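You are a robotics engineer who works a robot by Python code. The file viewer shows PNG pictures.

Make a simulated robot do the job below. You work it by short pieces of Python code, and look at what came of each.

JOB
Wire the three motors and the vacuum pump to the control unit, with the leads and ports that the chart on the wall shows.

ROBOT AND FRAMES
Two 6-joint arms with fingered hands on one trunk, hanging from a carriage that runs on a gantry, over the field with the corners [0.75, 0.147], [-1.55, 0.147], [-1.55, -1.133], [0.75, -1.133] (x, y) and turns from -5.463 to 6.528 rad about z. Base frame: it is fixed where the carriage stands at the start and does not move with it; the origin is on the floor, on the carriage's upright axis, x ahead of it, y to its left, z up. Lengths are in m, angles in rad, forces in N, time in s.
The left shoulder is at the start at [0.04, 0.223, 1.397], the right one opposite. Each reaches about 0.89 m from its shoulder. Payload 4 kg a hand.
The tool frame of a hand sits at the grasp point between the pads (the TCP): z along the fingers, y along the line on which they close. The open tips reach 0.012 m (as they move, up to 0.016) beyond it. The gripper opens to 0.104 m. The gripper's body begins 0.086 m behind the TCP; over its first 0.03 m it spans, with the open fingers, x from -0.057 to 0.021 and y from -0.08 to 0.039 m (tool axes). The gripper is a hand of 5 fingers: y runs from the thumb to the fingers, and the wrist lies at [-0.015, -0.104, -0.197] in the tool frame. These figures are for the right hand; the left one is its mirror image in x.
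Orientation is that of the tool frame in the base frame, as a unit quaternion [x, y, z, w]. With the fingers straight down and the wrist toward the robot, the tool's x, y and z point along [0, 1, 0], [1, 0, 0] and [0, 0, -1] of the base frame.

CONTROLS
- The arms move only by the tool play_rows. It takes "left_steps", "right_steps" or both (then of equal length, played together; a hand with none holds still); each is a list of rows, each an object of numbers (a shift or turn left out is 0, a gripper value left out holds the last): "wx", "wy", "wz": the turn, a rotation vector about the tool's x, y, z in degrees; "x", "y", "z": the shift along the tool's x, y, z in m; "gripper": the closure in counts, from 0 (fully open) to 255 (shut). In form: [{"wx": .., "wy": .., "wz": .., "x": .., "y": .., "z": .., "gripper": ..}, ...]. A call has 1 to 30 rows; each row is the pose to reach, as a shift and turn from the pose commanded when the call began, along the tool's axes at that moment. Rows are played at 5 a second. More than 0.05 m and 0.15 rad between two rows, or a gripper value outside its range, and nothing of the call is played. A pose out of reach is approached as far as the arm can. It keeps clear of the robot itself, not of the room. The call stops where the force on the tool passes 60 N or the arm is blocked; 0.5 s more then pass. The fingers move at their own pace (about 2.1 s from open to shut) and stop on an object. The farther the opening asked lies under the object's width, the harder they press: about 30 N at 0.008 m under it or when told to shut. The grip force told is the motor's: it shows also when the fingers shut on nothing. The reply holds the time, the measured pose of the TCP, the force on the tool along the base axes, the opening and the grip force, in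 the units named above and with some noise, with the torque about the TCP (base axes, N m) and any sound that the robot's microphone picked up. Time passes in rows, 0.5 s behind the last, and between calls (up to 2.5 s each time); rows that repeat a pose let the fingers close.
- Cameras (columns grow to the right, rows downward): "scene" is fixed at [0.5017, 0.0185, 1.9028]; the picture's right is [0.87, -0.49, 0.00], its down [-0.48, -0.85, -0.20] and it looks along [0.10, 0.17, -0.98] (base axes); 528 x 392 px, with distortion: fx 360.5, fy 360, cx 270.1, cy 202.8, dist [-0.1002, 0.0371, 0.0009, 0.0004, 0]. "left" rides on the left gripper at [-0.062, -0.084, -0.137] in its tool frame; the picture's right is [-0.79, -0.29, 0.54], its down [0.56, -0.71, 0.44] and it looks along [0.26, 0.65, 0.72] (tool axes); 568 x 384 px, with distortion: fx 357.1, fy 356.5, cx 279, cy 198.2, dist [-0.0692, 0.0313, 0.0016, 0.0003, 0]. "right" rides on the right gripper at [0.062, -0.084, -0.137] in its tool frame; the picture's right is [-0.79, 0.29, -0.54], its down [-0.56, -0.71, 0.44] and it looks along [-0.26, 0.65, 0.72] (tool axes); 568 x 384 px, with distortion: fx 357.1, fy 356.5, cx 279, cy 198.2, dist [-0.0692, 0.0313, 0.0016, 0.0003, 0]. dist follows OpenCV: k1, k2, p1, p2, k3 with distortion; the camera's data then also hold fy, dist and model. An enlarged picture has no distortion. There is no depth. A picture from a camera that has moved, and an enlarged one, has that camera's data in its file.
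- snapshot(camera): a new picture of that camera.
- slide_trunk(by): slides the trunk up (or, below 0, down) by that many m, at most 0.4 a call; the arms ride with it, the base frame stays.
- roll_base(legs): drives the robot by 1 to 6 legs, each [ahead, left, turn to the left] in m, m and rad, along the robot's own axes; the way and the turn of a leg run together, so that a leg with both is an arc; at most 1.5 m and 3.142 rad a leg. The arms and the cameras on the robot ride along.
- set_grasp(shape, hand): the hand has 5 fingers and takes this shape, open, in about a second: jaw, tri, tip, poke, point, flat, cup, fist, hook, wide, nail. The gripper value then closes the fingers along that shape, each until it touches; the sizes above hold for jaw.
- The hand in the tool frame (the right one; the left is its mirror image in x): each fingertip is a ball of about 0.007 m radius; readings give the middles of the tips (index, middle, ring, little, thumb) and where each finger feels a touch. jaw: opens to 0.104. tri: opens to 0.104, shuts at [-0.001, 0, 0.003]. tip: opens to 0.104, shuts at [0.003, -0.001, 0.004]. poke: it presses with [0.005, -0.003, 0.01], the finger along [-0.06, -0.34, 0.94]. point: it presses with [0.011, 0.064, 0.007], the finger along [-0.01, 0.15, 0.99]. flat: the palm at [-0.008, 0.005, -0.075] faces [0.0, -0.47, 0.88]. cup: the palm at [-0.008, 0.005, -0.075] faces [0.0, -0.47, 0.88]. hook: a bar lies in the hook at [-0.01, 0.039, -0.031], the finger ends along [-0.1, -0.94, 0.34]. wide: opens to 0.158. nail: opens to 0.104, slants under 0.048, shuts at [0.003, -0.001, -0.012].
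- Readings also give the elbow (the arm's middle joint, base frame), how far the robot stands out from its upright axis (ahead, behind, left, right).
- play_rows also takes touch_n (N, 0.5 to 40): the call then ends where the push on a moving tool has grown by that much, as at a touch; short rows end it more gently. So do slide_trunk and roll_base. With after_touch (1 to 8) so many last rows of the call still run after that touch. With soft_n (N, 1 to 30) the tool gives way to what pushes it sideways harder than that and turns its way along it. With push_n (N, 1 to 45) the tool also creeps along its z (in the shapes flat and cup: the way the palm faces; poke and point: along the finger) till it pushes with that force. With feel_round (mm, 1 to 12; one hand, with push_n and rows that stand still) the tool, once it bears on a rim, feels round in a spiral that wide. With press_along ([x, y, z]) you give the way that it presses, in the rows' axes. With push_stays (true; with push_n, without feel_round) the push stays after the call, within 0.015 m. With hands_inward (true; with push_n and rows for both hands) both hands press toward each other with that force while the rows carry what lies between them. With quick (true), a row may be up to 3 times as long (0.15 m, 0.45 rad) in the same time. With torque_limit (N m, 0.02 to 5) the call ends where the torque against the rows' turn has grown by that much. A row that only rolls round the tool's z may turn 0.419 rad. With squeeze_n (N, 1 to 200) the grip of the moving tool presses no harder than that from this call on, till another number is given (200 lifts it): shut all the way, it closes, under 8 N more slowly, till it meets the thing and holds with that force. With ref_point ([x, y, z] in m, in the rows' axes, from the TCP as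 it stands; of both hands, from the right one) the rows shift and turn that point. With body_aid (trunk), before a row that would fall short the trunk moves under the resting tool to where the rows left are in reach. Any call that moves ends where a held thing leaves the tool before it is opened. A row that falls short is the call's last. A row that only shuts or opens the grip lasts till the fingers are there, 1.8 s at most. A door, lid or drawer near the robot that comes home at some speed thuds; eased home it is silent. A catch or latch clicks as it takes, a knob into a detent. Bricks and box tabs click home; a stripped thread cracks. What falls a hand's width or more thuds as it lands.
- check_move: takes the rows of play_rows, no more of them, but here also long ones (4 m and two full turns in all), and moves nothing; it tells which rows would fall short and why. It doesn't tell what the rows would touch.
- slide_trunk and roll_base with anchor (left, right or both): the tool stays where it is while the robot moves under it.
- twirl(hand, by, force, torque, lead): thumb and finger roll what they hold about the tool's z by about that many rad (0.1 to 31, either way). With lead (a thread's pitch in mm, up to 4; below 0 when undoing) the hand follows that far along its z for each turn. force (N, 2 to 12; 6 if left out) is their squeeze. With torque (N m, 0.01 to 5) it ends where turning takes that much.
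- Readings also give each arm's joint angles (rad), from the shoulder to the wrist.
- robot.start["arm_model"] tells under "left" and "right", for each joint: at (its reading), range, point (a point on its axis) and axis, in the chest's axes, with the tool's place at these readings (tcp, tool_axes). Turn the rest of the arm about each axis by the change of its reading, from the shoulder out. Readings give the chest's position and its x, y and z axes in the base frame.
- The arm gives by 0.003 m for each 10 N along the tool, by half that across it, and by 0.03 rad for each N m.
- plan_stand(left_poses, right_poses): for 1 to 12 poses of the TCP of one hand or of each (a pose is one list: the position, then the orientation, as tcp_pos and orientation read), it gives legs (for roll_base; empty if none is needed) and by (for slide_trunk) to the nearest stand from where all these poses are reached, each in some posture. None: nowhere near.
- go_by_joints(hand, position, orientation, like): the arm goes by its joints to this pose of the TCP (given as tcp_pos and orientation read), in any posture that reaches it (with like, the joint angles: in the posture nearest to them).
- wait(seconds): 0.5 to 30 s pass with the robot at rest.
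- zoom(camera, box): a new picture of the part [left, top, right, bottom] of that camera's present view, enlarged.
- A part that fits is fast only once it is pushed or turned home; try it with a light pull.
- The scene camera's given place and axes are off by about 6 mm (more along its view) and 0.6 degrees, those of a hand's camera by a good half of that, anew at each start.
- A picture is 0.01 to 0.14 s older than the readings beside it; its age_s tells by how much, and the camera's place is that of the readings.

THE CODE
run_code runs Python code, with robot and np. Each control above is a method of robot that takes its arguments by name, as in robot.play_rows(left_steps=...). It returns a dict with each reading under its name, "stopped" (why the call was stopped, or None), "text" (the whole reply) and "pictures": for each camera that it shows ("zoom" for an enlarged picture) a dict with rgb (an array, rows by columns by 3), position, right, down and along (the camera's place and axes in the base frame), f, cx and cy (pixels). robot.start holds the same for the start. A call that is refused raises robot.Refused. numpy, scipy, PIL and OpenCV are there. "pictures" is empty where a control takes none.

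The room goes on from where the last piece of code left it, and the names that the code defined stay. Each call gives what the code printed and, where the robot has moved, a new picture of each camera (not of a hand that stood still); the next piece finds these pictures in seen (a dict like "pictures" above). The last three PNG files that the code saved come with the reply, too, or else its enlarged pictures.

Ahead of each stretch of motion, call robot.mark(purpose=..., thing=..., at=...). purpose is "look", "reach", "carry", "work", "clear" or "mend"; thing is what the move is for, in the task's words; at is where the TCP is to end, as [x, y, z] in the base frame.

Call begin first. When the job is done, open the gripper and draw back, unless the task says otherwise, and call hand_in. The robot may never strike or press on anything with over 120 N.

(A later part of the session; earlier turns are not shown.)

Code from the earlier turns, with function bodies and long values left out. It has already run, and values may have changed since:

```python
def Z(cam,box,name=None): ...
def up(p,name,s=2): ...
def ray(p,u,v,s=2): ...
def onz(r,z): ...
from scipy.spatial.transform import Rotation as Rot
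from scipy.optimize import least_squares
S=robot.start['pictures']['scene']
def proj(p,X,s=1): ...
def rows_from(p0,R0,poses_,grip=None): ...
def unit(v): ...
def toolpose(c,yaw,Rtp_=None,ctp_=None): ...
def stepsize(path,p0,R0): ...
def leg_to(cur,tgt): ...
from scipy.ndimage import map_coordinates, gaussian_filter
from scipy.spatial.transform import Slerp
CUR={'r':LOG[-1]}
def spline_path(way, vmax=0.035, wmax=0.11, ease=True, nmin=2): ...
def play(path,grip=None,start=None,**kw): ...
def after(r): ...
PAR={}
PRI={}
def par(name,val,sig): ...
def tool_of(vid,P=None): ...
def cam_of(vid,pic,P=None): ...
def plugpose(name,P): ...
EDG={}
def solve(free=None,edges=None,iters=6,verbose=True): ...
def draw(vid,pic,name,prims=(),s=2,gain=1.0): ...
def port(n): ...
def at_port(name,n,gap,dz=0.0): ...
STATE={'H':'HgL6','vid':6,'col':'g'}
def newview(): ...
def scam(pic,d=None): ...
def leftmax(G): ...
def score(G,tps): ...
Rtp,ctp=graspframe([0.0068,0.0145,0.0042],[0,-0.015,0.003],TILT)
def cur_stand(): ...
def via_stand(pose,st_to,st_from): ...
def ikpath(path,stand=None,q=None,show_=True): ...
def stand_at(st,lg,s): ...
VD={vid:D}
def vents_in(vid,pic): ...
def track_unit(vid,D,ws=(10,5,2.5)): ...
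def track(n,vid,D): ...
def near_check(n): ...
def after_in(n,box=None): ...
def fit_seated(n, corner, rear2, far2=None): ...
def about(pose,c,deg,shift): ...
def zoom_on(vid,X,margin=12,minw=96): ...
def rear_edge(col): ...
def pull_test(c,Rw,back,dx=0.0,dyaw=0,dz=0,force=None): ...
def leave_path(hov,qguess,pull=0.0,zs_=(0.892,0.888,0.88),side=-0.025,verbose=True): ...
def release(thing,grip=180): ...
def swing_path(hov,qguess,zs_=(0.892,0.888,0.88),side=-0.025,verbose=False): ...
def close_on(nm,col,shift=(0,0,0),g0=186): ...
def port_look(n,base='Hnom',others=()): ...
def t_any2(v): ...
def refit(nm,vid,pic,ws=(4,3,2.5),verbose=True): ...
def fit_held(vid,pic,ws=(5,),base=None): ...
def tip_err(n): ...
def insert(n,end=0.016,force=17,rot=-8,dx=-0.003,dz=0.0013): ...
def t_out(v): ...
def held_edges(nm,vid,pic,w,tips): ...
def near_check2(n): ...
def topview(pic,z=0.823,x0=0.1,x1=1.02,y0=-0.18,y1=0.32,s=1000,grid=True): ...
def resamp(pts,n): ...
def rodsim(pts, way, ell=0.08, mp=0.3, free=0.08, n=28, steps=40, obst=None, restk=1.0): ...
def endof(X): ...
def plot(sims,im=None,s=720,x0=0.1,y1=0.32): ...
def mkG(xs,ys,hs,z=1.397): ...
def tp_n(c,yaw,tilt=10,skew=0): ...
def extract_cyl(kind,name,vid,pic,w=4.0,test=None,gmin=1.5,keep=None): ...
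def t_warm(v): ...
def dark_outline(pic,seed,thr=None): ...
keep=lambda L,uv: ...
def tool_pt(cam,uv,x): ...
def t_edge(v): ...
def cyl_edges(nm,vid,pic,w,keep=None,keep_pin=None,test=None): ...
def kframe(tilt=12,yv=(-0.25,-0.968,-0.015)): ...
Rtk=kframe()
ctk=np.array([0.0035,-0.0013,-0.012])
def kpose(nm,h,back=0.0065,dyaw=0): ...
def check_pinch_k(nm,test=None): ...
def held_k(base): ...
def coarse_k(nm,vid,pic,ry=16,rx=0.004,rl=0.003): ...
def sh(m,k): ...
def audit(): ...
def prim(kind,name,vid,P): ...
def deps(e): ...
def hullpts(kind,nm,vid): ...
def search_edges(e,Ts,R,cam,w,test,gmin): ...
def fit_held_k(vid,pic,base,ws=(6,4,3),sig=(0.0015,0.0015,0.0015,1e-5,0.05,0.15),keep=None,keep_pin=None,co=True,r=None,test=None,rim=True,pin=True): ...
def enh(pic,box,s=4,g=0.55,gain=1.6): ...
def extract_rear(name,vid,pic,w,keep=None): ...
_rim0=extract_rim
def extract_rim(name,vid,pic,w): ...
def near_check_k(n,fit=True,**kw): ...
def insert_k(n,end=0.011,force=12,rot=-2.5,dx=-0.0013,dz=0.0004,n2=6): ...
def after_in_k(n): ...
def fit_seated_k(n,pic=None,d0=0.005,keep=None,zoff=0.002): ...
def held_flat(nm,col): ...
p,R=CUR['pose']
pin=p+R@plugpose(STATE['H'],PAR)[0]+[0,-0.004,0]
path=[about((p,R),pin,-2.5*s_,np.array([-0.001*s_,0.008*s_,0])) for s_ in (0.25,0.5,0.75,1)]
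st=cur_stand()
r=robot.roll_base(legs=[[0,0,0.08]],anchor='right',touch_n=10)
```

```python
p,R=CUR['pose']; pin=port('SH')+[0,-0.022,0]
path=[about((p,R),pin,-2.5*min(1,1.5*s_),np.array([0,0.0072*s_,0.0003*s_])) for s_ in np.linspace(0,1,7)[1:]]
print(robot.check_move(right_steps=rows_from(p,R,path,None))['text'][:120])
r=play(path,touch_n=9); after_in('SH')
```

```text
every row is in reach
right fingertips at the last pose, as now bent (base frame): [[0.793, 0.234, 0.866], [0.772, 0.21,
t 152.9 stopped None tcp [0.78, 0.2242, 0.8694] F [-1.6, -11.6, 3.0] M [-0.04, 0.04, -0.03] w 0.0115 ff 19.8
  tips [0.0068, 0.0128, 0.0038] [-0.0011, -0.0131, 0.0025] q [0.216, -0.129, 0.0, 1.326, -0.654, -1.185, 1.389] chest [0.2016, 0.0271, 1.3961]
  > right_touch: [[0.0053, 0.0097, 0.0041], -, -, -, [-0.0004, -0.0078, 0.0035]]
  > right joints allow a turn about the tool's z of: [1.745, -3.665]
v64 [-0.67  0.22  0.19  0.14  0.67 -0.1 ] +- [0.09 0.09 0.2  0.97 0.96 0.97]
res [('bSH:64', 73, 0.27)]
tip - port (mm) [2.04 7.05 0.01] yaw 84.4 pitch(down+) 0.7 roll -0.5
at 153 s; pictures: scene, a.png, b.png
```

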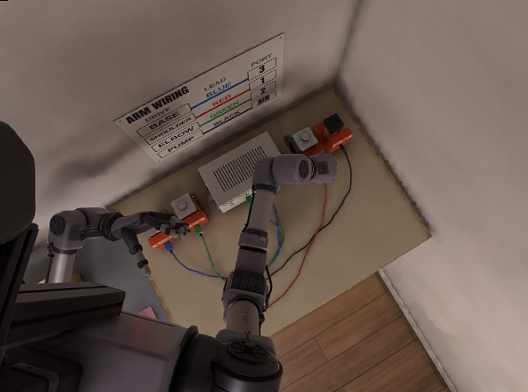

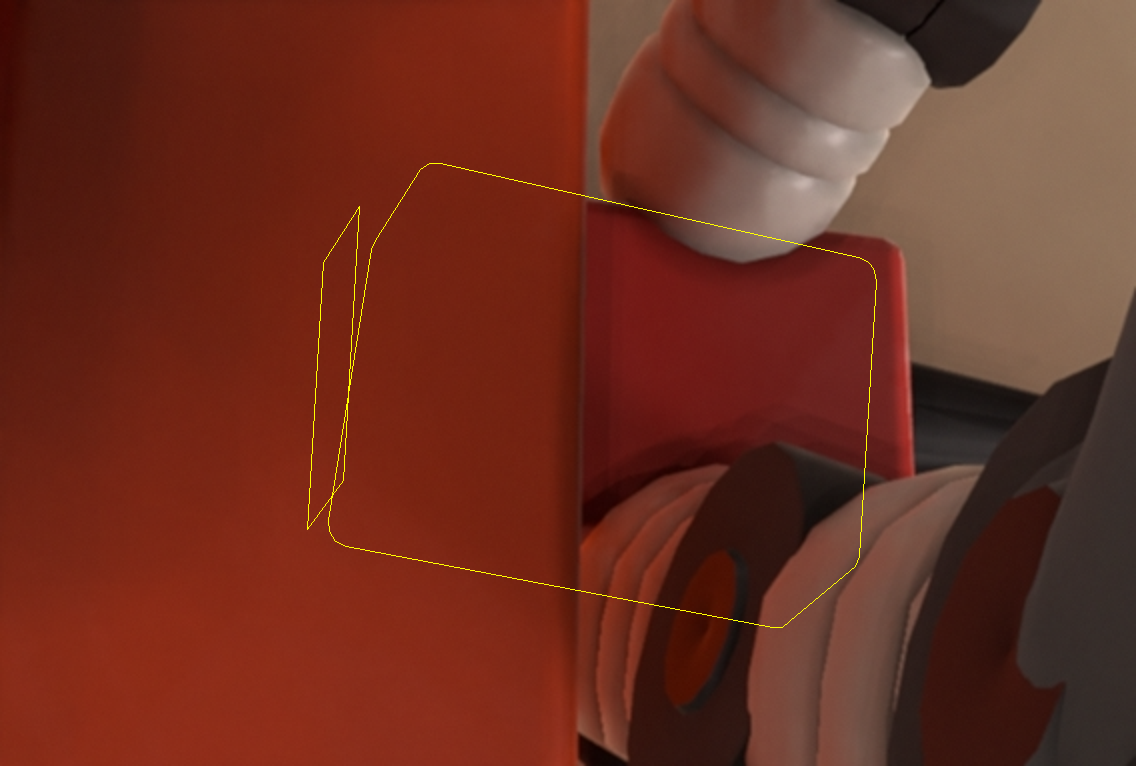

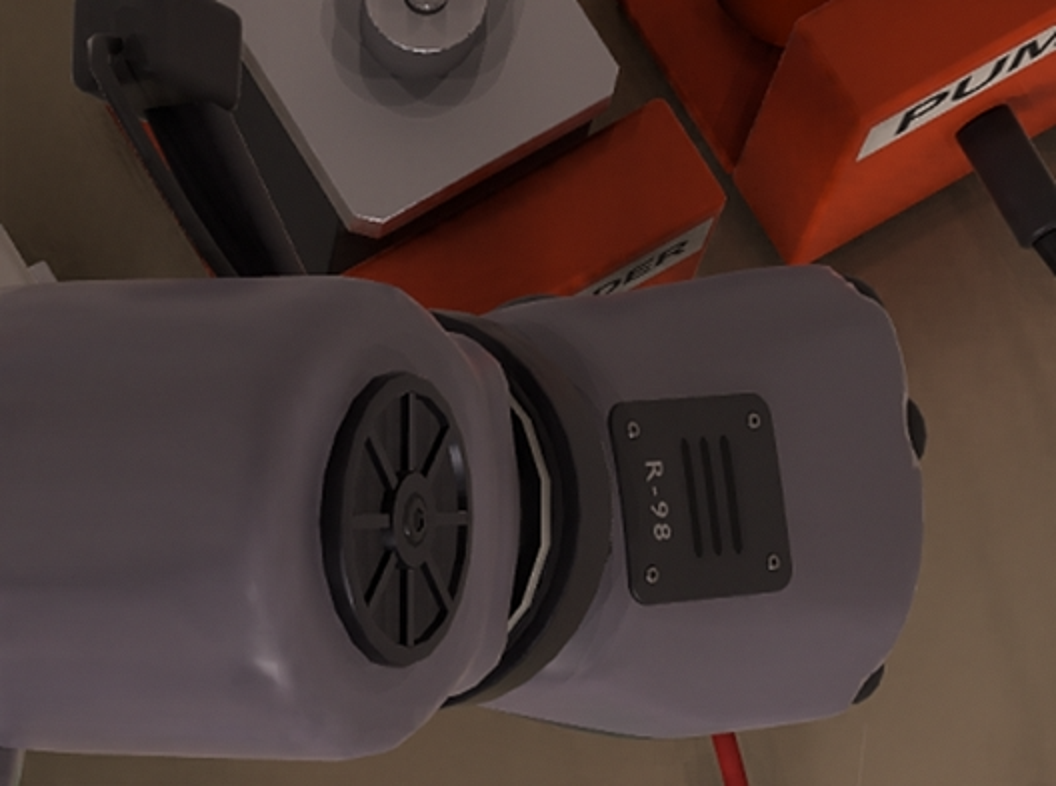

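```python
def rear_edge_g(pic,x0,ys=(135,225)):
    # rear top edge of a flat plug against the table or the black sleeve, from the fall of its colour
    im=gaussian_filter(pic['rgb'].astype(float),(1,0.8,0)); q=im[...,0]-im[...,1]; P_=[]
    for y in range(ys[0],ys[1],4):
        g=-np.gradient(q[y,x0-18:x0+18]); P_.append((x0-18+g.argmax(),y))
    P_=np.array(P_,float); co=least_squares(lambda c:c[0]*(P_[:,1]-180)+c[1]-P_[:,0],[0,x0],loss='cauchy').x
    col=int(co[0]*(ys[0]-180)+co[1]-10); g=np.gradient(q[95:ys[0]+10,col]); y0=95+g.argmax()+2
    fx=lambda y:co[0]*(y-180)+co[1]
    return (2*fx(y0),2*y0),(2*fx(y0+110),2*(y0+110))
a,b=rear_edge_g(CUR['D']['g'],454); print(a,b); c,Rw=fit_seated('SH',a,b)
p,R=CUR['pose']
path=[about((p,R),pin,-0.5*s_,np.array([-0.0012*min(1,2*s_),0.0052*s_,0.001*min(1,2*s_)])) for s_ in np.linspace(0,1,6)[1:]]
r=play(path,touch_n=6); after_in('SH')
```

```text
(np.float64(902.1118829922829), np.int64(242)) (np.float64(913.2790014551946), np.int64(462))
depth 4.6 mm yaw 0.4 pitch -0.2 [ 0.  -0.  -0.  -0.1] centre-port [  0.1382 -17.3885  -0.0724]
t 154.1 stopped None tcp [0.7793, 0.2281, 0.8693] F [1.0, -14.5, 1.7] M [-0.06, -0.02, 0.01] w 0.0115 ff 19.9
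  tips [0.0068, 0.0128, 0.0038] [-0.0015, -0.0119, 0.0037] q [0.225, -0.136, 0.0, 1.314, -0.667, -1.19, 1.405] chest [0.2017, 0.027, 1.3961]
  > right_touch: [[0.0052, 0.0094, 0.0035], -, -, -, [0.0001, -0.0076, 0.0032]]
  > right joints allow a turn about the tool's z of: [1.745, -3.665]
  > heard: snap
v65 [-0.25  0.16  0.15  0.21  0.66 -0.24] +- [0.09 0.1  0.18 0.97 0.95 0.97]
res [('bSH:65', 67, 0.31)]
tip - port (mm) [ 1.76 10.86  0.76] yaw 83.8 pitch(down+) 0.6 roll -0.4
at 154 s; pictures: scene, right, a.png, b.png
```

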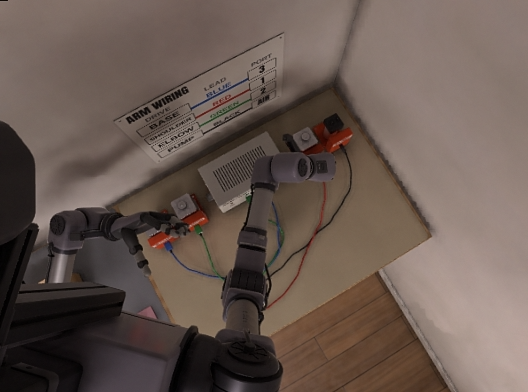

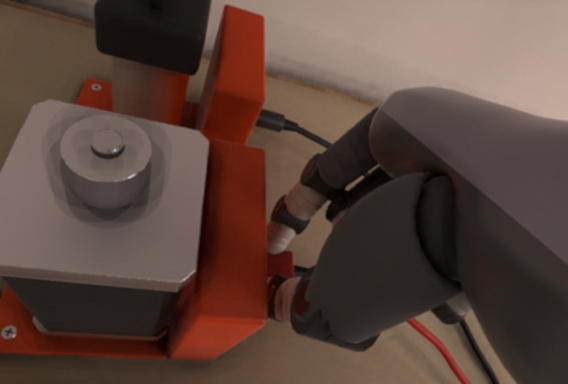

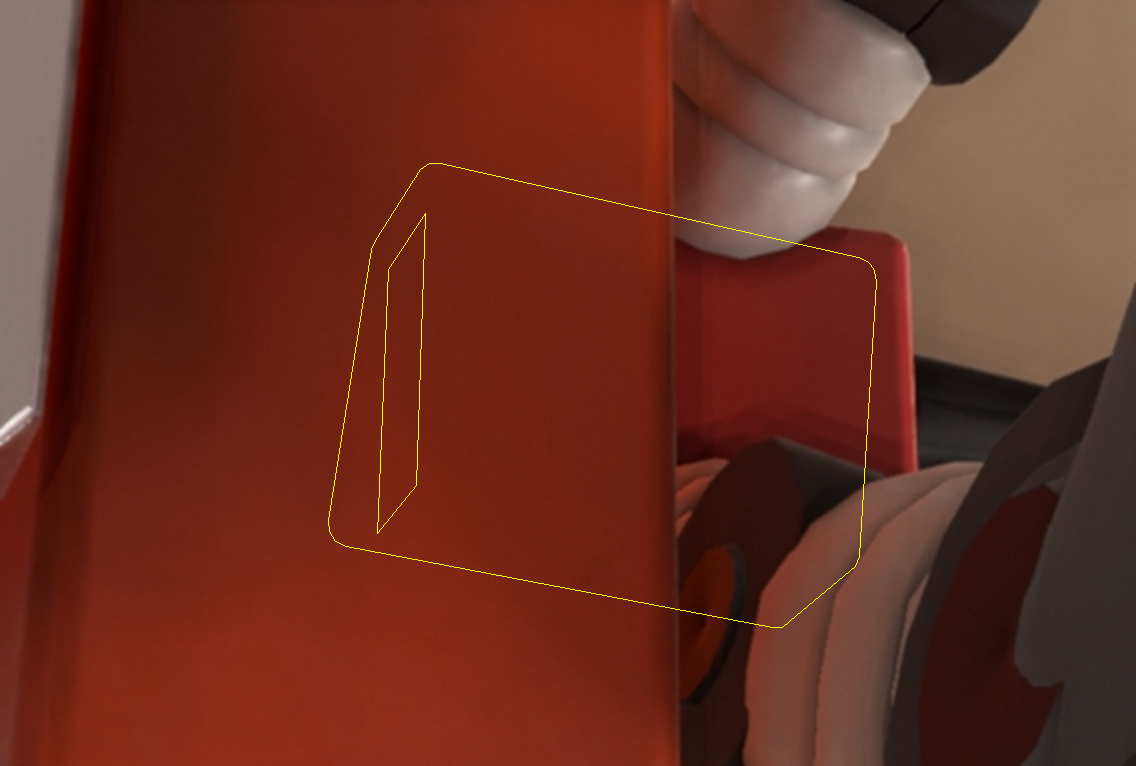

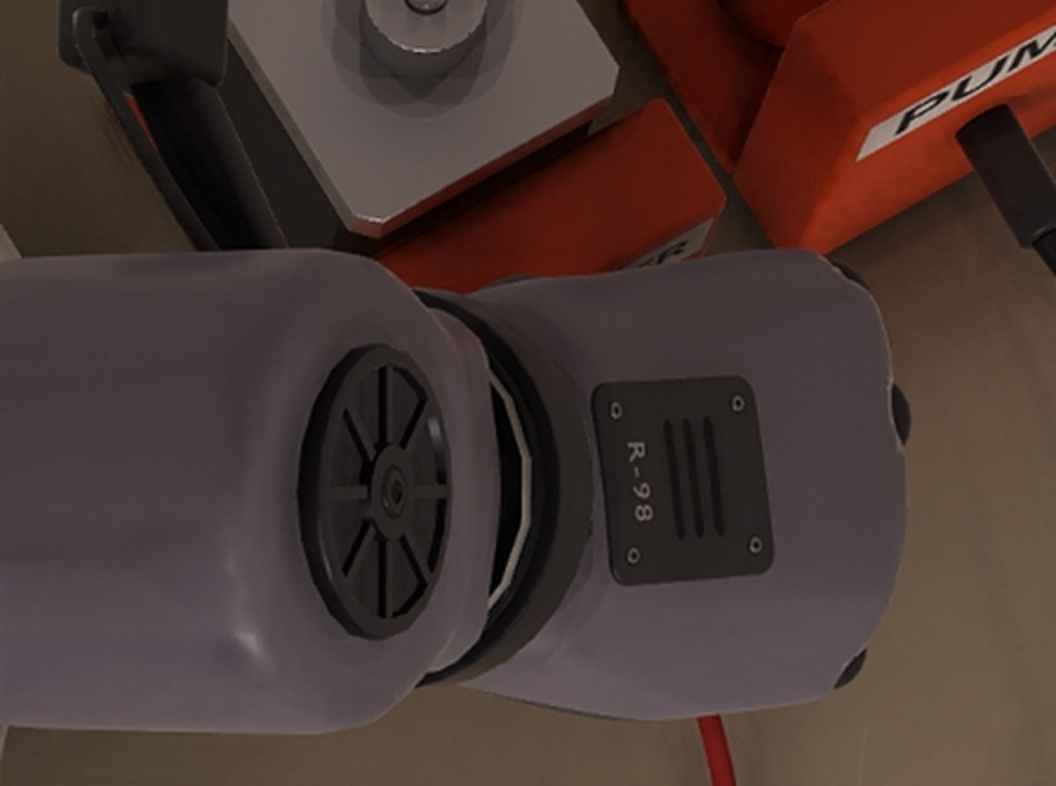

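```python
a,b=rear_edge_g(CUR['D']['g'],455); c,Rw=fit_seated('SH',a,b)
r=pull_test(c,Rw,0.013,dx=0.0014,dyaw=4.5,dz=-0.0005)
after_in('SH'); a,b=rear_edge_g(CUR['D']['g'],436); c,Rw=fit_seated('SH',a,b)
```

```text
depth 8.1 mm yaw -0.2 pitch 1.1 [-0.2  0.1  0.1  0.4] centre-port [ -0.0519 -13.9085   0.3558]
t 155.8 stopped None tcp [0.7777, 0.225, 0.8673] F [-0.4, 2.7, -4.4] M [-0.03, 0.01, 0.06] w 0.0117 ff 20.3
  tips [0.0068, 0.0128, 0.0038] [0.0022, -0.0135, 0.0028] q [0.194, -0.115, 0.0, 1.363, -0.609, -1.157, 1.309] chest [0.2, 0.0287, 1.3968]
  > right_touch: [[0.0056, 0.0089, 0.0043], -, -, -, [0.0027, -0.0094, 0.0032]]
  > right joints allow a turn about the tool's z of: [1.92, -3.84]
v66 [ 0.3  -0.06  0.44  0.38  0.36 -0.36] +- [0.09 0.08 0.22 0.92 0.95 0.95]
res [('bSH:66', 80, 0.35)]
tip - port (mm) [-1.06  7.44  0.11] yaw 88.5 pitch(down+) 0.3 roll -0.3
depth 8.3 mm yaw -2.3 pitch -0.5 [ 0.1 -0.  -0.1 -0.2] centre-port [ -0.7294 -13.7136  -0.15  ]
at 156 s; pictures: scene, right, a.png, b.png
```

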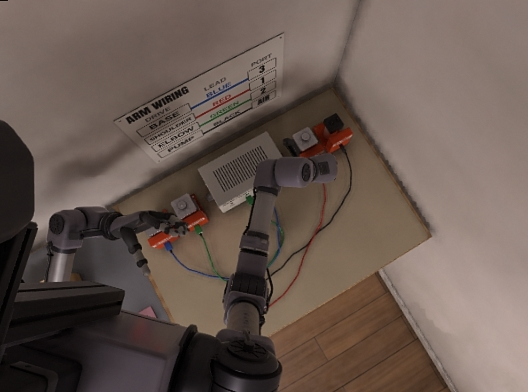

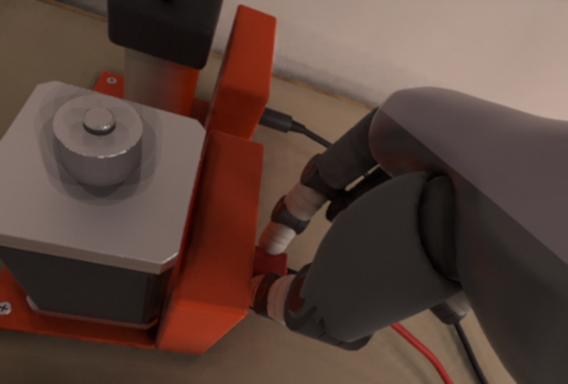

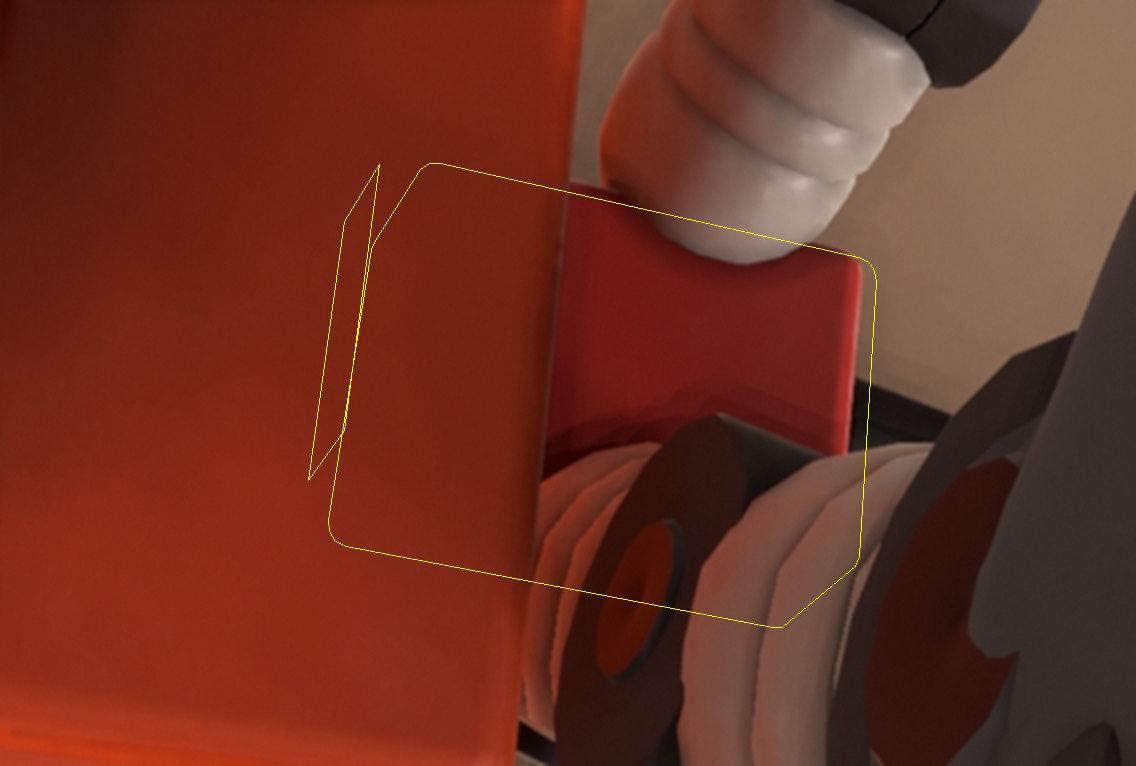

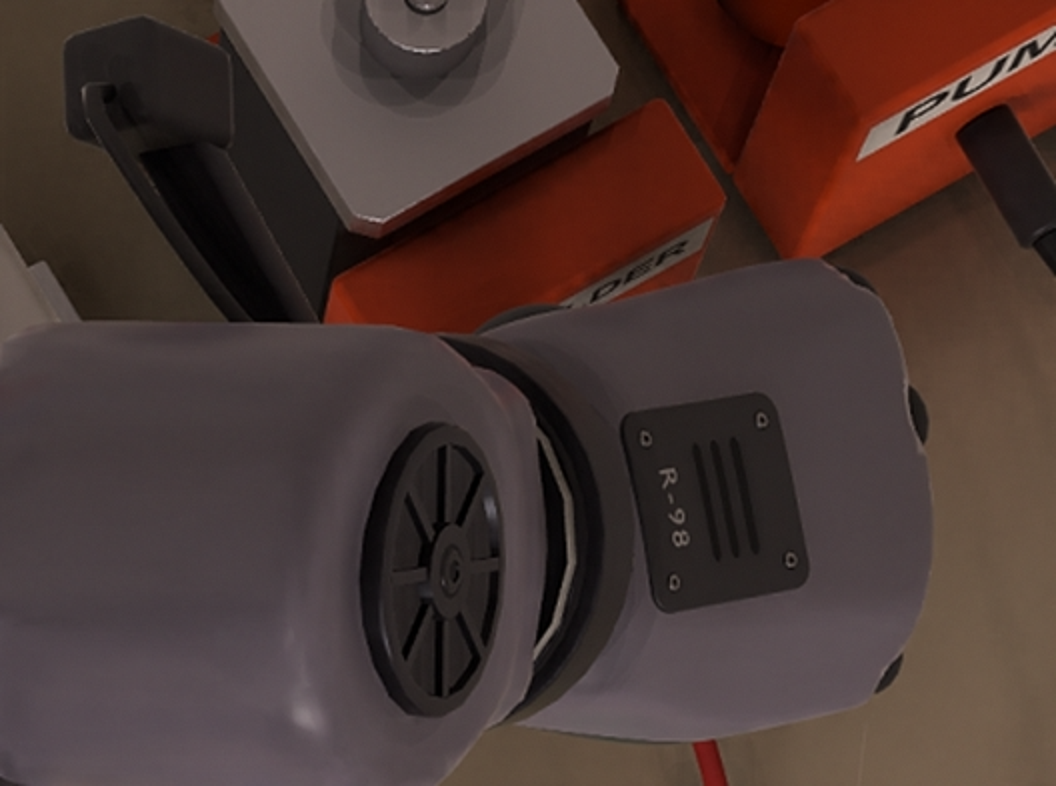

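```python
c_=onz(ray(scam(S),243,294,1),0.827); print(c_, onz(ray(scam(S),239,324,1),0.827))
def kp_at(c,yaw): return toolpose(np.array(c),yaw,Rtk,ctk)
tps=[kp_at([0.425,0.0,0.828],178),kp_at([0.425,0.0,0.862],172),at_port('Hk47','AIR',0.07),about(at_port('Hk47','AIR',-0.018),port('AIR'),-4,np.zeros(3)),
     toolpose(np.array([0.355,-0.062,0.829]),185),toolpose(np.array([0.355,-0.062,0.868]),180),at_port('Hnom','P1',0.055),about(at_port('Hnom','P1',-0.02),port('P1'),-9,np.zeros(3))]
G=mkG(np.arange(-0.1,0.36,0.025),np.arange(-0.45,-0.05,0.025),np.arange(60,130,5))
Sc,Qc=score(G,tps); Sc=np.minimum(Sc,np.where(Qc[...,1]<-0.04,(Qc[...,1]+0.15)*3,9)); tot=Sc.min(0)
for i in np.argsort(-tot)[:12]: print(G[i,:2].round(3),round(np.degrees(G[i,2])),Sc[:,i].round(2))
i=np.argmax(tot); print(Qc[:,i].round(2))
for sl in(slice(0,4),slice(4,8)):
    t_=Sc[sl].min(0)
    for i in np.argsort(-t_)[:4]: print(sl,G[i,:2].round(3),round(np.degrees(G[i,2])),Sc[:,i].round(2))
```

```text
[0.4004 0.0062 0.827 ] [ 0.3484 -0.0625  0.827 ]
[ 0.125 -0.325] 100 [0.49 0.46 0.5  0.29 0.34 0.3  0.44 0.44]
[ 0.15 -0.35] 105 [0.49 0.46 0.47 0.29 0.36 0.32 0.39 0.41]
[ 0.1 -0.3] 95 [0.5  0.46 0.55 0.28 0.33 0.28 0.48 0.48]
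[ 0.125 -0.3  ] 95 [0.52 0.45 0.51 0.33 0.35 0.28 0.47 0.46]
[ 0.175 -0.375] 110 [0.5  0.47 0.44 0.28 0.38 0.33 0.35 0.39]
[ 0.2 -0.4] 120 [0.4  0.37 0.44 0.3  0.33 0.29 0.28 0.32]
[ 0.1   -0.275] 90 [0.52 0.45 0.55 0.32 0.34 0.27 0.45 0.43]
[ 0.075 -0.25 ] 85 [0.54 0.45 0.57 0.29 0.34 0.27 0.43 0.39]
[ 0.175 -0.375] 115 [0.4  0.36 0.45 0.32 0.3  0.26 0.31 0.33]
[ 0.2 -0.4] 115 [0.5  0.48 0.42 0.26 0.4  0.33 0.32 0.37]
[ 0.125 -0.275] 90 [0.53 0.43 0.52 0.37 0.35 0.26 0.38 0.38]
[ 0.075 -0.275] 90 [0.51 0.47 0.55 0.26 0.33 0.27 0.51 0.47]
[[-0.66  0.29  0.    1.92 -0.04 -0.65  0.81]
 [-0.7   0.29  0.    2.04 -0.13 -0.77  0.96]
 [ 0.08  0.49  0.    1.24 -0.12 -1.5   2.19]
 [ 0.5   0.41  0.    0.67 -0.28 -1.34  2.18]
 [-0.81  0.09  0.    2.08  0.03 -0.6   0.48]
 [-0.85  0.06  0.    2.21 -0.07 -0.69  0.58]
 [ 0.05  0.17  0.    1.48 -0.5  -1.57  2.06]
 [ 0.35  0.15  0.    1.08 -0.52 -1.56  2.2 ]]
slice(0, 4, None) [ 0.025 -0.1  ] 65 [ 0.51  0.41  0.61  0.43  0.26  0.16  0.14 -0.09]
slice(0, 4, None) [ 0.15 -0.3 ] 100 [0.45 0.41 0.44 0.43 0.3  0.13 0.41 0.39]
slice(0, 4, None) [ 0.15  -0.275] 95 [ 0.46  0.41  0.45  0.46  0.19 -0.05  0.41  0.41]
slice(0, 4, None) [ 0.025 -0.075] 60 [ 0.51  0.41  0.55  0.43  0.28  0.18 -0.04 -0.28]
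slice(4, 8, None) [-0.075 -0.2  ] 70 [ 0.46  0.5   0.08 -1.    0.41  0.41  0.51  0.4 ]
slice(4, 8, None) [-0.05 -0.2 ] 70 [ 0.49  0.54  0.26 -1.    0.45  0.4   0.47  0.39]
slice(4, 8, None) [-0.025 -0.25 ] 75 [ 0.52  0.57  0.23 -1.    0.5   0.39  0.47  0.37]
slice(4, 8, None) [ 0.025 -0.325] 90 [ 0.53  0.59  0.32 -1.    0.44  0.38  0.6   0.37]
at 156 s; pictures: none, as the robot has not moved
```

```python
stD=(0.11,-0.29,np.radians(92),1.397); st0=cur_stand(); lg=leg_to(st0,stD); print(lg)
pre=toolpose(np.array([0.455,0.02,0.892]),160); pv=via_stand(pre,stD,st0); print(pv[0],np.degrees(np.arctan2(*(pv[1]@Rtp[:,0])[1::-1])))
p,R=CUR['pose']
way=[(p+[0,-0.001,0.011],R,0.011),(p+[-0.002,-0.012,0.026],R,0.018),(pv[0],pv[1],0.04)]
path=[(p,R)]+spline_path([(p,R)]+way,wmax=0.12,ease=False); print(len(path),stepsize(path,p,R)); ikpath(path)
print(np.array([a for a,b in path]).round(3).T)
print(robot.check_move(right_steps=rows_from(p,R,path,None))['text'][:200])
for s_ in np.linspace(0,1,9):
    st=stand_at(st0,lg,s_); h=via_stand(pv,st0,st); print(np.round(st[:2],3),round(np.degrees(st[2])),h[0].round(3),leftmax(np.array([st])).round(3))
```

```text
[-0.33869301661765766, -0.02841985327288227, 0.7877022261617016]
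[ 0.6642 -0.0012  0.8946] 114.86798692787502
10 (np.float64(0.0554), 0.0729)
ik: min margin 0.29 min sv 0.094 max err 0.0002 end q [-0.68  0.38  0.    2.15 -0.1  -0.87  1.07]
[[ 0.778  0.778  0.777  0.773  0.765  0.753  0.736  0.716  0.692  0.664]
 [ 0.225  0.224  0.216  0.202  0.182  0.157  0.126  0.089  0.047 -0.001]
 [ 0.869  0.879  0.893  0.895  0.895  0.895  0.895  0.895  0.895  0.895]]
every row is in reach
right fingertips at the last pose, as now bent (base frame): [[0.676, 0.008, 0.892], [0.668, -0.027, 0.949], [0.669, -0.045, 0.951], [0.671, -0.062, 0.952], [0.65, -0.003, 0.893]
[0.2   0.029] 47 [ 0.664 -0.001  0.895] [0.401]
[ 0.175 -0.006] 53 [0.64  0.01  0.895] [0.366]
[ 0.154 -0.043] 58 [0.615 0.019 0.895] [0.325]
[ 0.137 -0.081] 64 [0.59  0.025 0.895] [0.279]
[ 0.123 -0.122] 69 [0.563 0.029 0.895] [0.229]
[ 0.114 -0.163] 75 [0.537 0.03  0.895] [0.191]
[ 0.108 -0.205] 81 [0.51  0.029 0.895] [0.15]
[ 0.107 -0.248] 86 [0.484 0.025 0.895] [0.106]
[ 0.11 -0.29] 92 [0.459 0.018 0.895] [0.059]
at 156 s; pictures: scene
```

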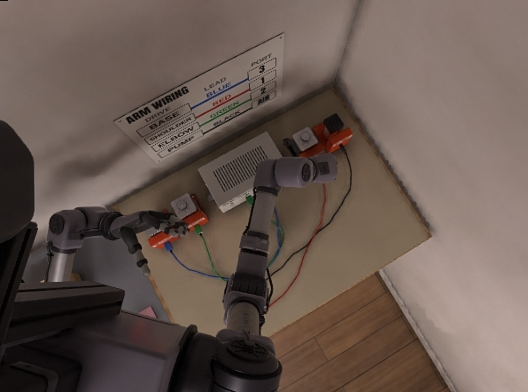

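```python
mid_=(0.5*(p+pv[0])+[0.008,0.01,0.013],Slerp([0,1],Rot.from_matrix([R,pv[1]]))(0.45).as_matrix())
way=[(p+[0,-0.001,0.011],R,0.011),(p+[-0.002,-0.012,0.026],R,0.018),mid_+(0.034,),(pv[0],pv[1],0.036)]
path=[(p,R),(p+[0,0,0.001],R)]+spline_path([(p,R)]+way,wmax=0.12,ease=False); print(len(path),stepsize(path,p,R))
robot.mark(purpose="clear",thing="red lead's plug in the SHOULDER motor",at=pv[0].round(3).tolist())
r=play(path,182)
robot.mark(purpose="reach",thing="black lead's left plug",at=[0.405,0.006,0.815])
r=robot.roll_base(legs=[leg_to(cur_stand(),stD)]); after(r); print(cur_stand(),np.degrees(cur_stand()[2]))
u,v=proj(scam(S),port('SH'))[0]; up(Z('scene',[int(u-28),int(v-30),int(u+52),int(v+29)]),'b.png')
```

```text
11 (np.float64(0.0389), 0.0725)
t 160.2 stopped None tcp [0.6653, -0.004, 0.8968] F [-0.3, 0.2, -0.4] M [0.02, -0.01, -0.01] w 0.029 ff 0.0
  tips [0.007, 0.0217, 0.0046] [-0.0001, -0.0233, 0.0023] q [-0.689, 0.396, 0.0, 2.154, -0.093, -0.862, 1.093] chest [0.2002, 0.0282, 1.3968]
  > right joints allow a turn about the tool's z of: [1.396, -1.047]
t 162.9 stopped None tcp [0.4587, 0.0167, 0.8949] F [0.1, -0.6, -0.4] M [-0.02, 0.02, 0.01] w 0.029 ff 0.1
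  tips [0.007, 0.0217, 0.0046] [-0.0001, -0.0233, 0.0023] q [-0.688, 0.393, 0.0, 2.152, -0.093, -0.862, 1.091] chest [0.1097, -0.2932, 1.397]
(0.1097, -0.2932, np.float64(1.6114064934950085), 1.397) 92.32679115723913
at 163 s; pictures: scene, right, left, b.png
```

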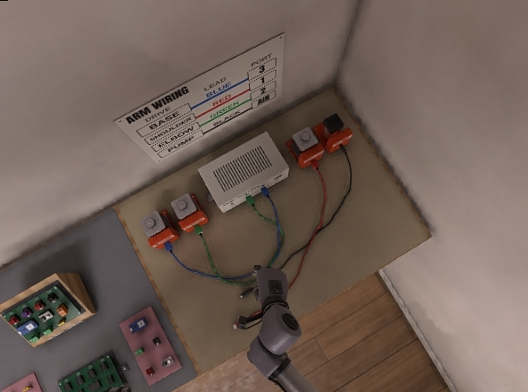

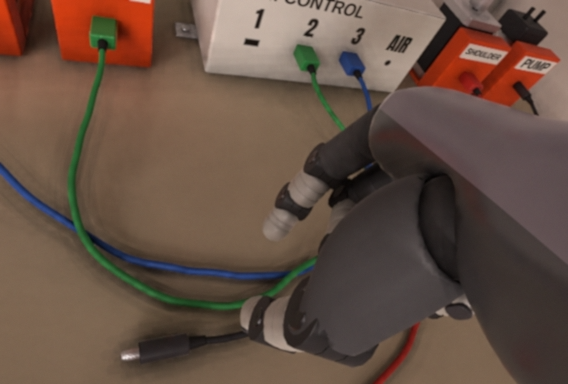

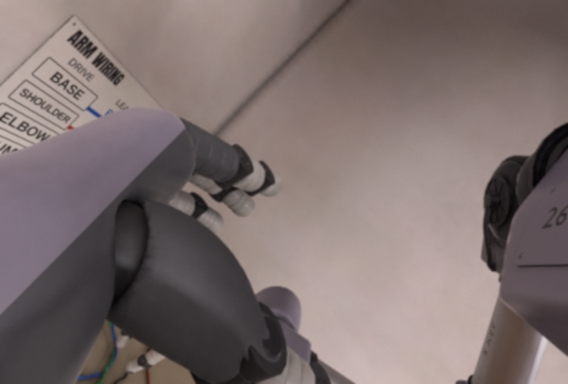

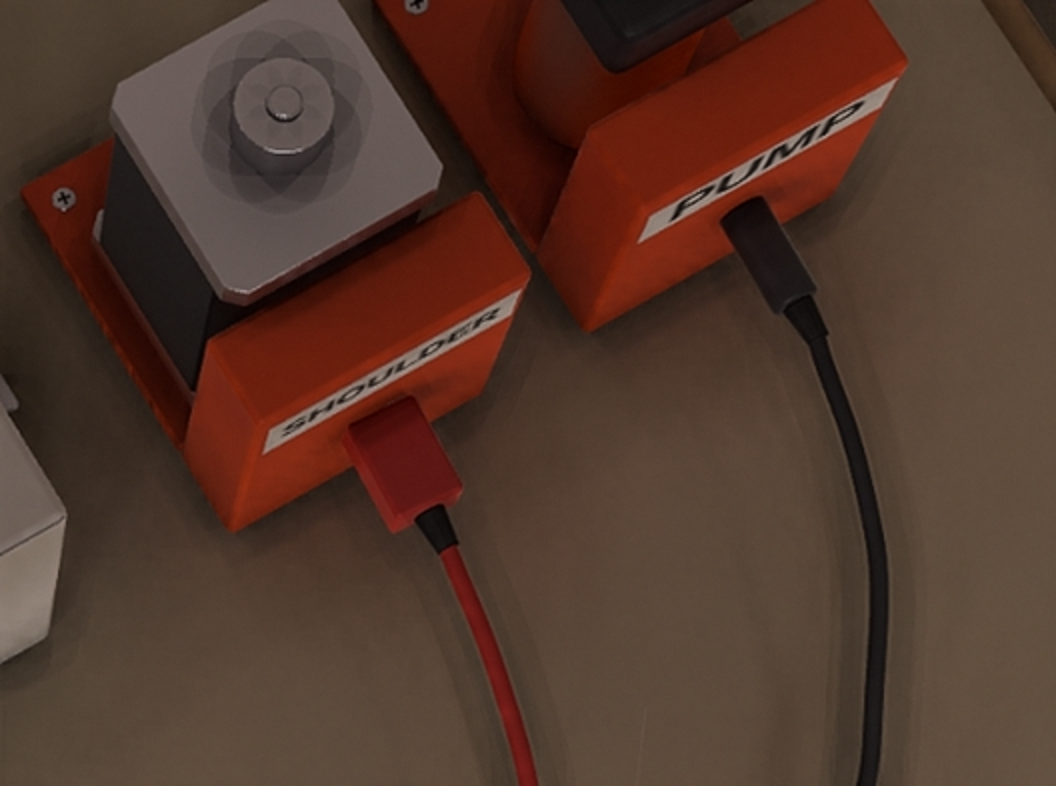

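```python
vid=newview(); D={}; VD[vid]=D; CUR['D']=D
D['g']=Z('right',[112,319,208,384]); cam=cam_of(vid,CUR['pic'])
f_=onz(ray(cam,122,356,1),0.827); r_=onz(ray(cam,191,343,1),0.827); ax=unit(f_-r_); print(f_,r_)
c0=r_+ax*0.013; par('TkL',[c0[0],c0[1],np.arctan2(ax[1],ax[0]),0,0,0],[0.003,0.003,0.06,1e-5,0.003,0.0002])
for w in (14,7,3):
    cyl_edges('TkL',vid,D['g'],w,keep_pin=lambda L,uv:L[:,0]<0.0035); solve(free=['TkL'],iters=5,verbose=w==3)
draw(vid,D['g'],'a.png',gain=1.4); print(np.degrees(PAR['TkL'][2]))
zs=Z('scene',[205,250,285,310]); up(zs,'b.png')
# green lead in both cameras
def centreline(pic,mask,axis=0):
    P_=[]
    for x in range(0,mask.shape[1],4):
        ys=np.nonzero(mask[:,x])[0]
        if len(ys)>=2 and ys.max()-ys.min()<30: P_.append((x,ys.mean()))
    return np.array(P_)
zg=Z('right',[90,230,260,345]); im=zg['rgb'].astype(float); gm=(im[...,1]>im[...,0]*1.15)&(im[...,1]>im[...,2]*1.15); Lh=centreline(zg,gm)
im=zs['rgb'].astype(float); gs=(im[...,1]>im[...,0]*1.1)&(im[...,1]>im[...,2]*1.1)
from scipy.ndimage import distance_transform_edt as edt
dm=edt(~gs)-edt(gs); ch=cam_of(vid,zg); cs=scam(zs); c,Rp=plugpose('TkL',PAR)
for u,v in Lh[::10]:
    zz_=np.arange(0.822,0.85,0.0005); X=np.array([onz(ray(ch,u,v,1),z_) for z_ in zz_]); uv=proj(cs,X); d=map_coordinates(dm,uv.T[::-1],order=1,mode='nearest'); i=d.argmin()
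    print(X[i].round(4),d[i].round(1),'in plug frame',(Rp.T@(X[i]-c)).round(4))
```

```text
[0.3887 0.0039 0.827 ] [0.4247 0.0043 0.827 ]
TkL [  411.6      4.23 -3121.91     0.      -0.37    -0.03] +- [0.05 0.04 1.13 0.01 2.97 0.18]
res [('bTkL:67', 76, 0.22), ('pTkL:67', 20, 0.19)]
-178.87199993969253
[0.3989 0.0423 0.826 ] -5.1 in plug frame [ 0.0119 -0.0383 -0.0011]
[0.4081 0.0361 0.8245] -5.0 in plug frame [ 0.0028 -0.032  -0.0026]
[0.4148 0.0323 0.8245] -5.1 in plug frame [-0.0037 -0.0281 -0.0026]
[0.4216 0.0296 0.824 ] -5.1 in plug frame [-0.0105 -0.0252 -0.0031]
[0.4287 0.0279 0.8235] -5.0 in plug frame [-0.0175 -0.0233 -0.0036]
[0.4358 0.026  0.8235] -5.0 in plug frame [-0.0246 -0.0213 -0.0036]
[0.443 0.024 0.824] -5.0 in plug frame [-0.0318 -0.0191 -0.0031]
[0.4504 0.0227 0.8245] -5.2 in plug frame [-0.0391 -0.0177 -0.0026]
[0.4555 0.0203 0.834 ] 0.8 in plug frame [-0.0442 -0.0152  0.0069]
[0.4625 0.0194 0.85  ] 13.9 in plug frame [-0.0512 -0.0142  0.0229]
at 163 s; pictures: a.png, b.png
```

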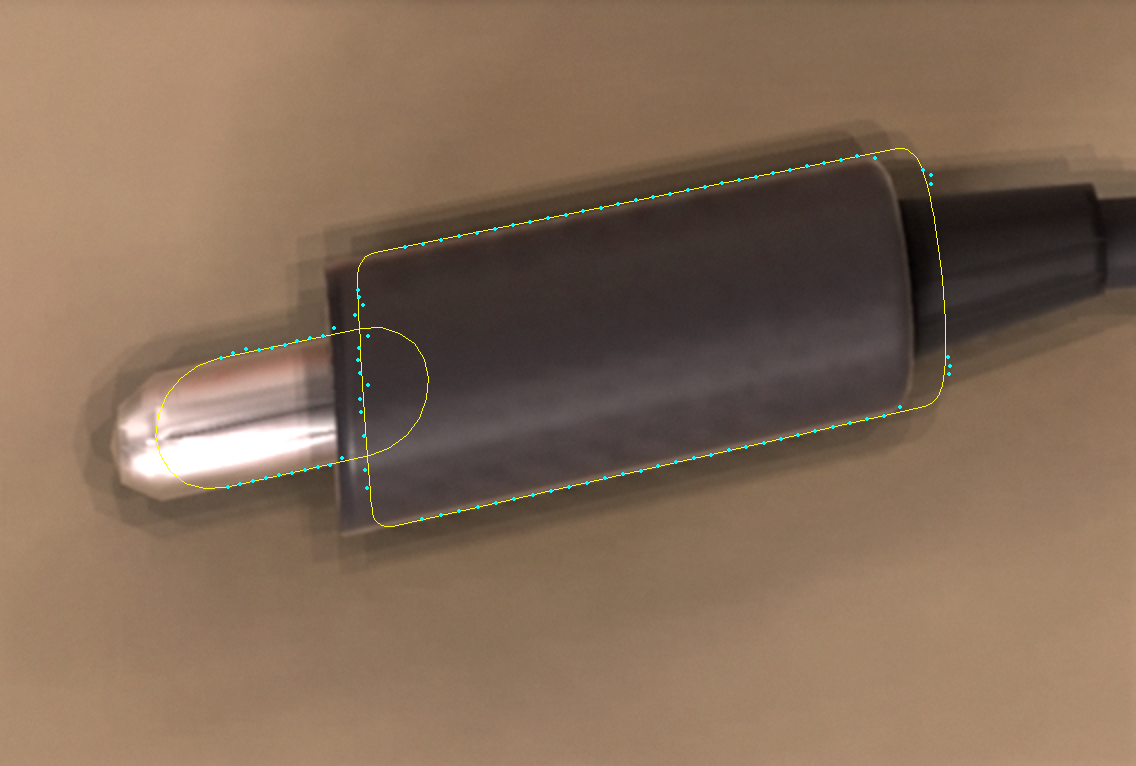

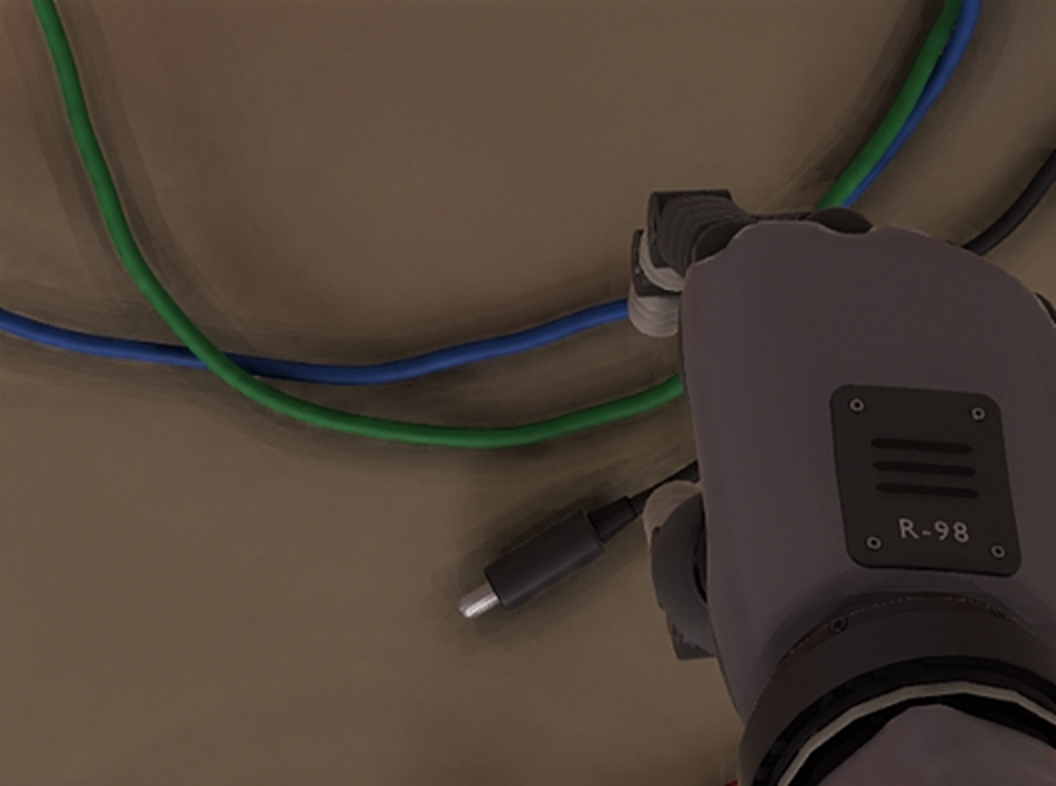

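```python
PAR['TkL'][:2]+=Rp[:2,0]*0.0015; PAR['TkL'][2]+=2*np.pi
Rtk=kframe(17)
r=robot.set_grasp(shape='nail',hand='right'); after(r)
hov=kpose('TkL',0.036,back=0.009,dyaw=-2)
path=spline_path([CUR['pose'],hov],vmax=0.0095,wmax=0.06); print(len(path)); ikpath(path); print(robot.check_move(right_steps=rows_from(*CUR['pose'],path+[kpose('TkL',0.007,back=0.009)],None))['text'][:150])
r=play(path,206)
def look_k(nm):
    vid=newview(); D={}; VD[vid]=D; CUR['D']=D
    D['g']=zoom_on(vid,np.vstack([hullpts('bar',nm,vid),hullpts('pin',nm,vid)]),margin=15)
    for k in [k for k,e in EDG.items() if e['name']==nm]: del EDG[k]
    PRI[nm]=(PAR[nm].copy(),np.array([0.002,0.002,0.04,1e-5,0.003,0.0002])); PRI[nm][0][3:]=0
    for w in (14,7,3):
        cyl_edges(nm,vid,D['g'],w,keep=lambda L,uv:~((L[:,0]<0.002)&(L[:,1]>-0.001)),keep_pin=lambda L,uv:L[:,0]<0.0035); _rim0(nm,vid,D['g'],w); solve(free=[nm],iters=5,verbose=w==3)
    draw(vid,D['g'],'a.png',gain=1.4); print(np.degrees(PAR[nm][2])); CUR['pose']=tool_of(vid)
look_k('TkL')
```

```text
t 163.8 stopped None tcp [0.4586, 0.0165, 0.895] F [-0.4, -0.3, -1.0] M [0.0, -0.05, 0.0] w 0.096 ff 0.1
  tips [0.0104, 0.0549, 0.0041] [-0.001, -0.058, 0.0023] q [-0.688, 0.394, 0.0, 2.152, -0.093, -0.862, 1.091] chest [0.1097, -0.2935, 1.397]
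8
ik: min margin 0.37 min sv 0.095 max err 0.0000 end q [-0.64  0.34  0.    2.04  0.22 -0.74  0.59]
every row is in reach
right fingertips at the last pose, as now bent (base frame): [[0.419, 0.061, 0.812], [0.44, -0.002, 0.858], [0.457, -0.009, 0.86
t 166.1 stopped None tcp [0.4166, 0.0041, 0.8444] F [0.0, 0.0, 0.6] M [0.02, -0.02, 0.0] w 0.0225 ff 0.0
  tips [0.0076, 0.0153, -0.0124] [0.0001, -0.021, -0.013] q [-0.646, 0.325, 0.0, 2.046, 0.202, -0.74, 0.593] chest [0.1097, -0.2935, 1.397]
  > right joints allow a turn about the tool's z of: [1.92, -2.618]
TkL [ 409.64    3.19 3154.14    0.      2.38   -0.14] +- [0.03 0.08 1.62 0.01 2.5  0.19]
res [('bTkL:68', 63, 0.63), ('pTkL:68', 20, 0.23), ('rTkL:68', 16, 0.51)]
180.71870579329345
at 166 s; pictures: scene, right, a.png
```

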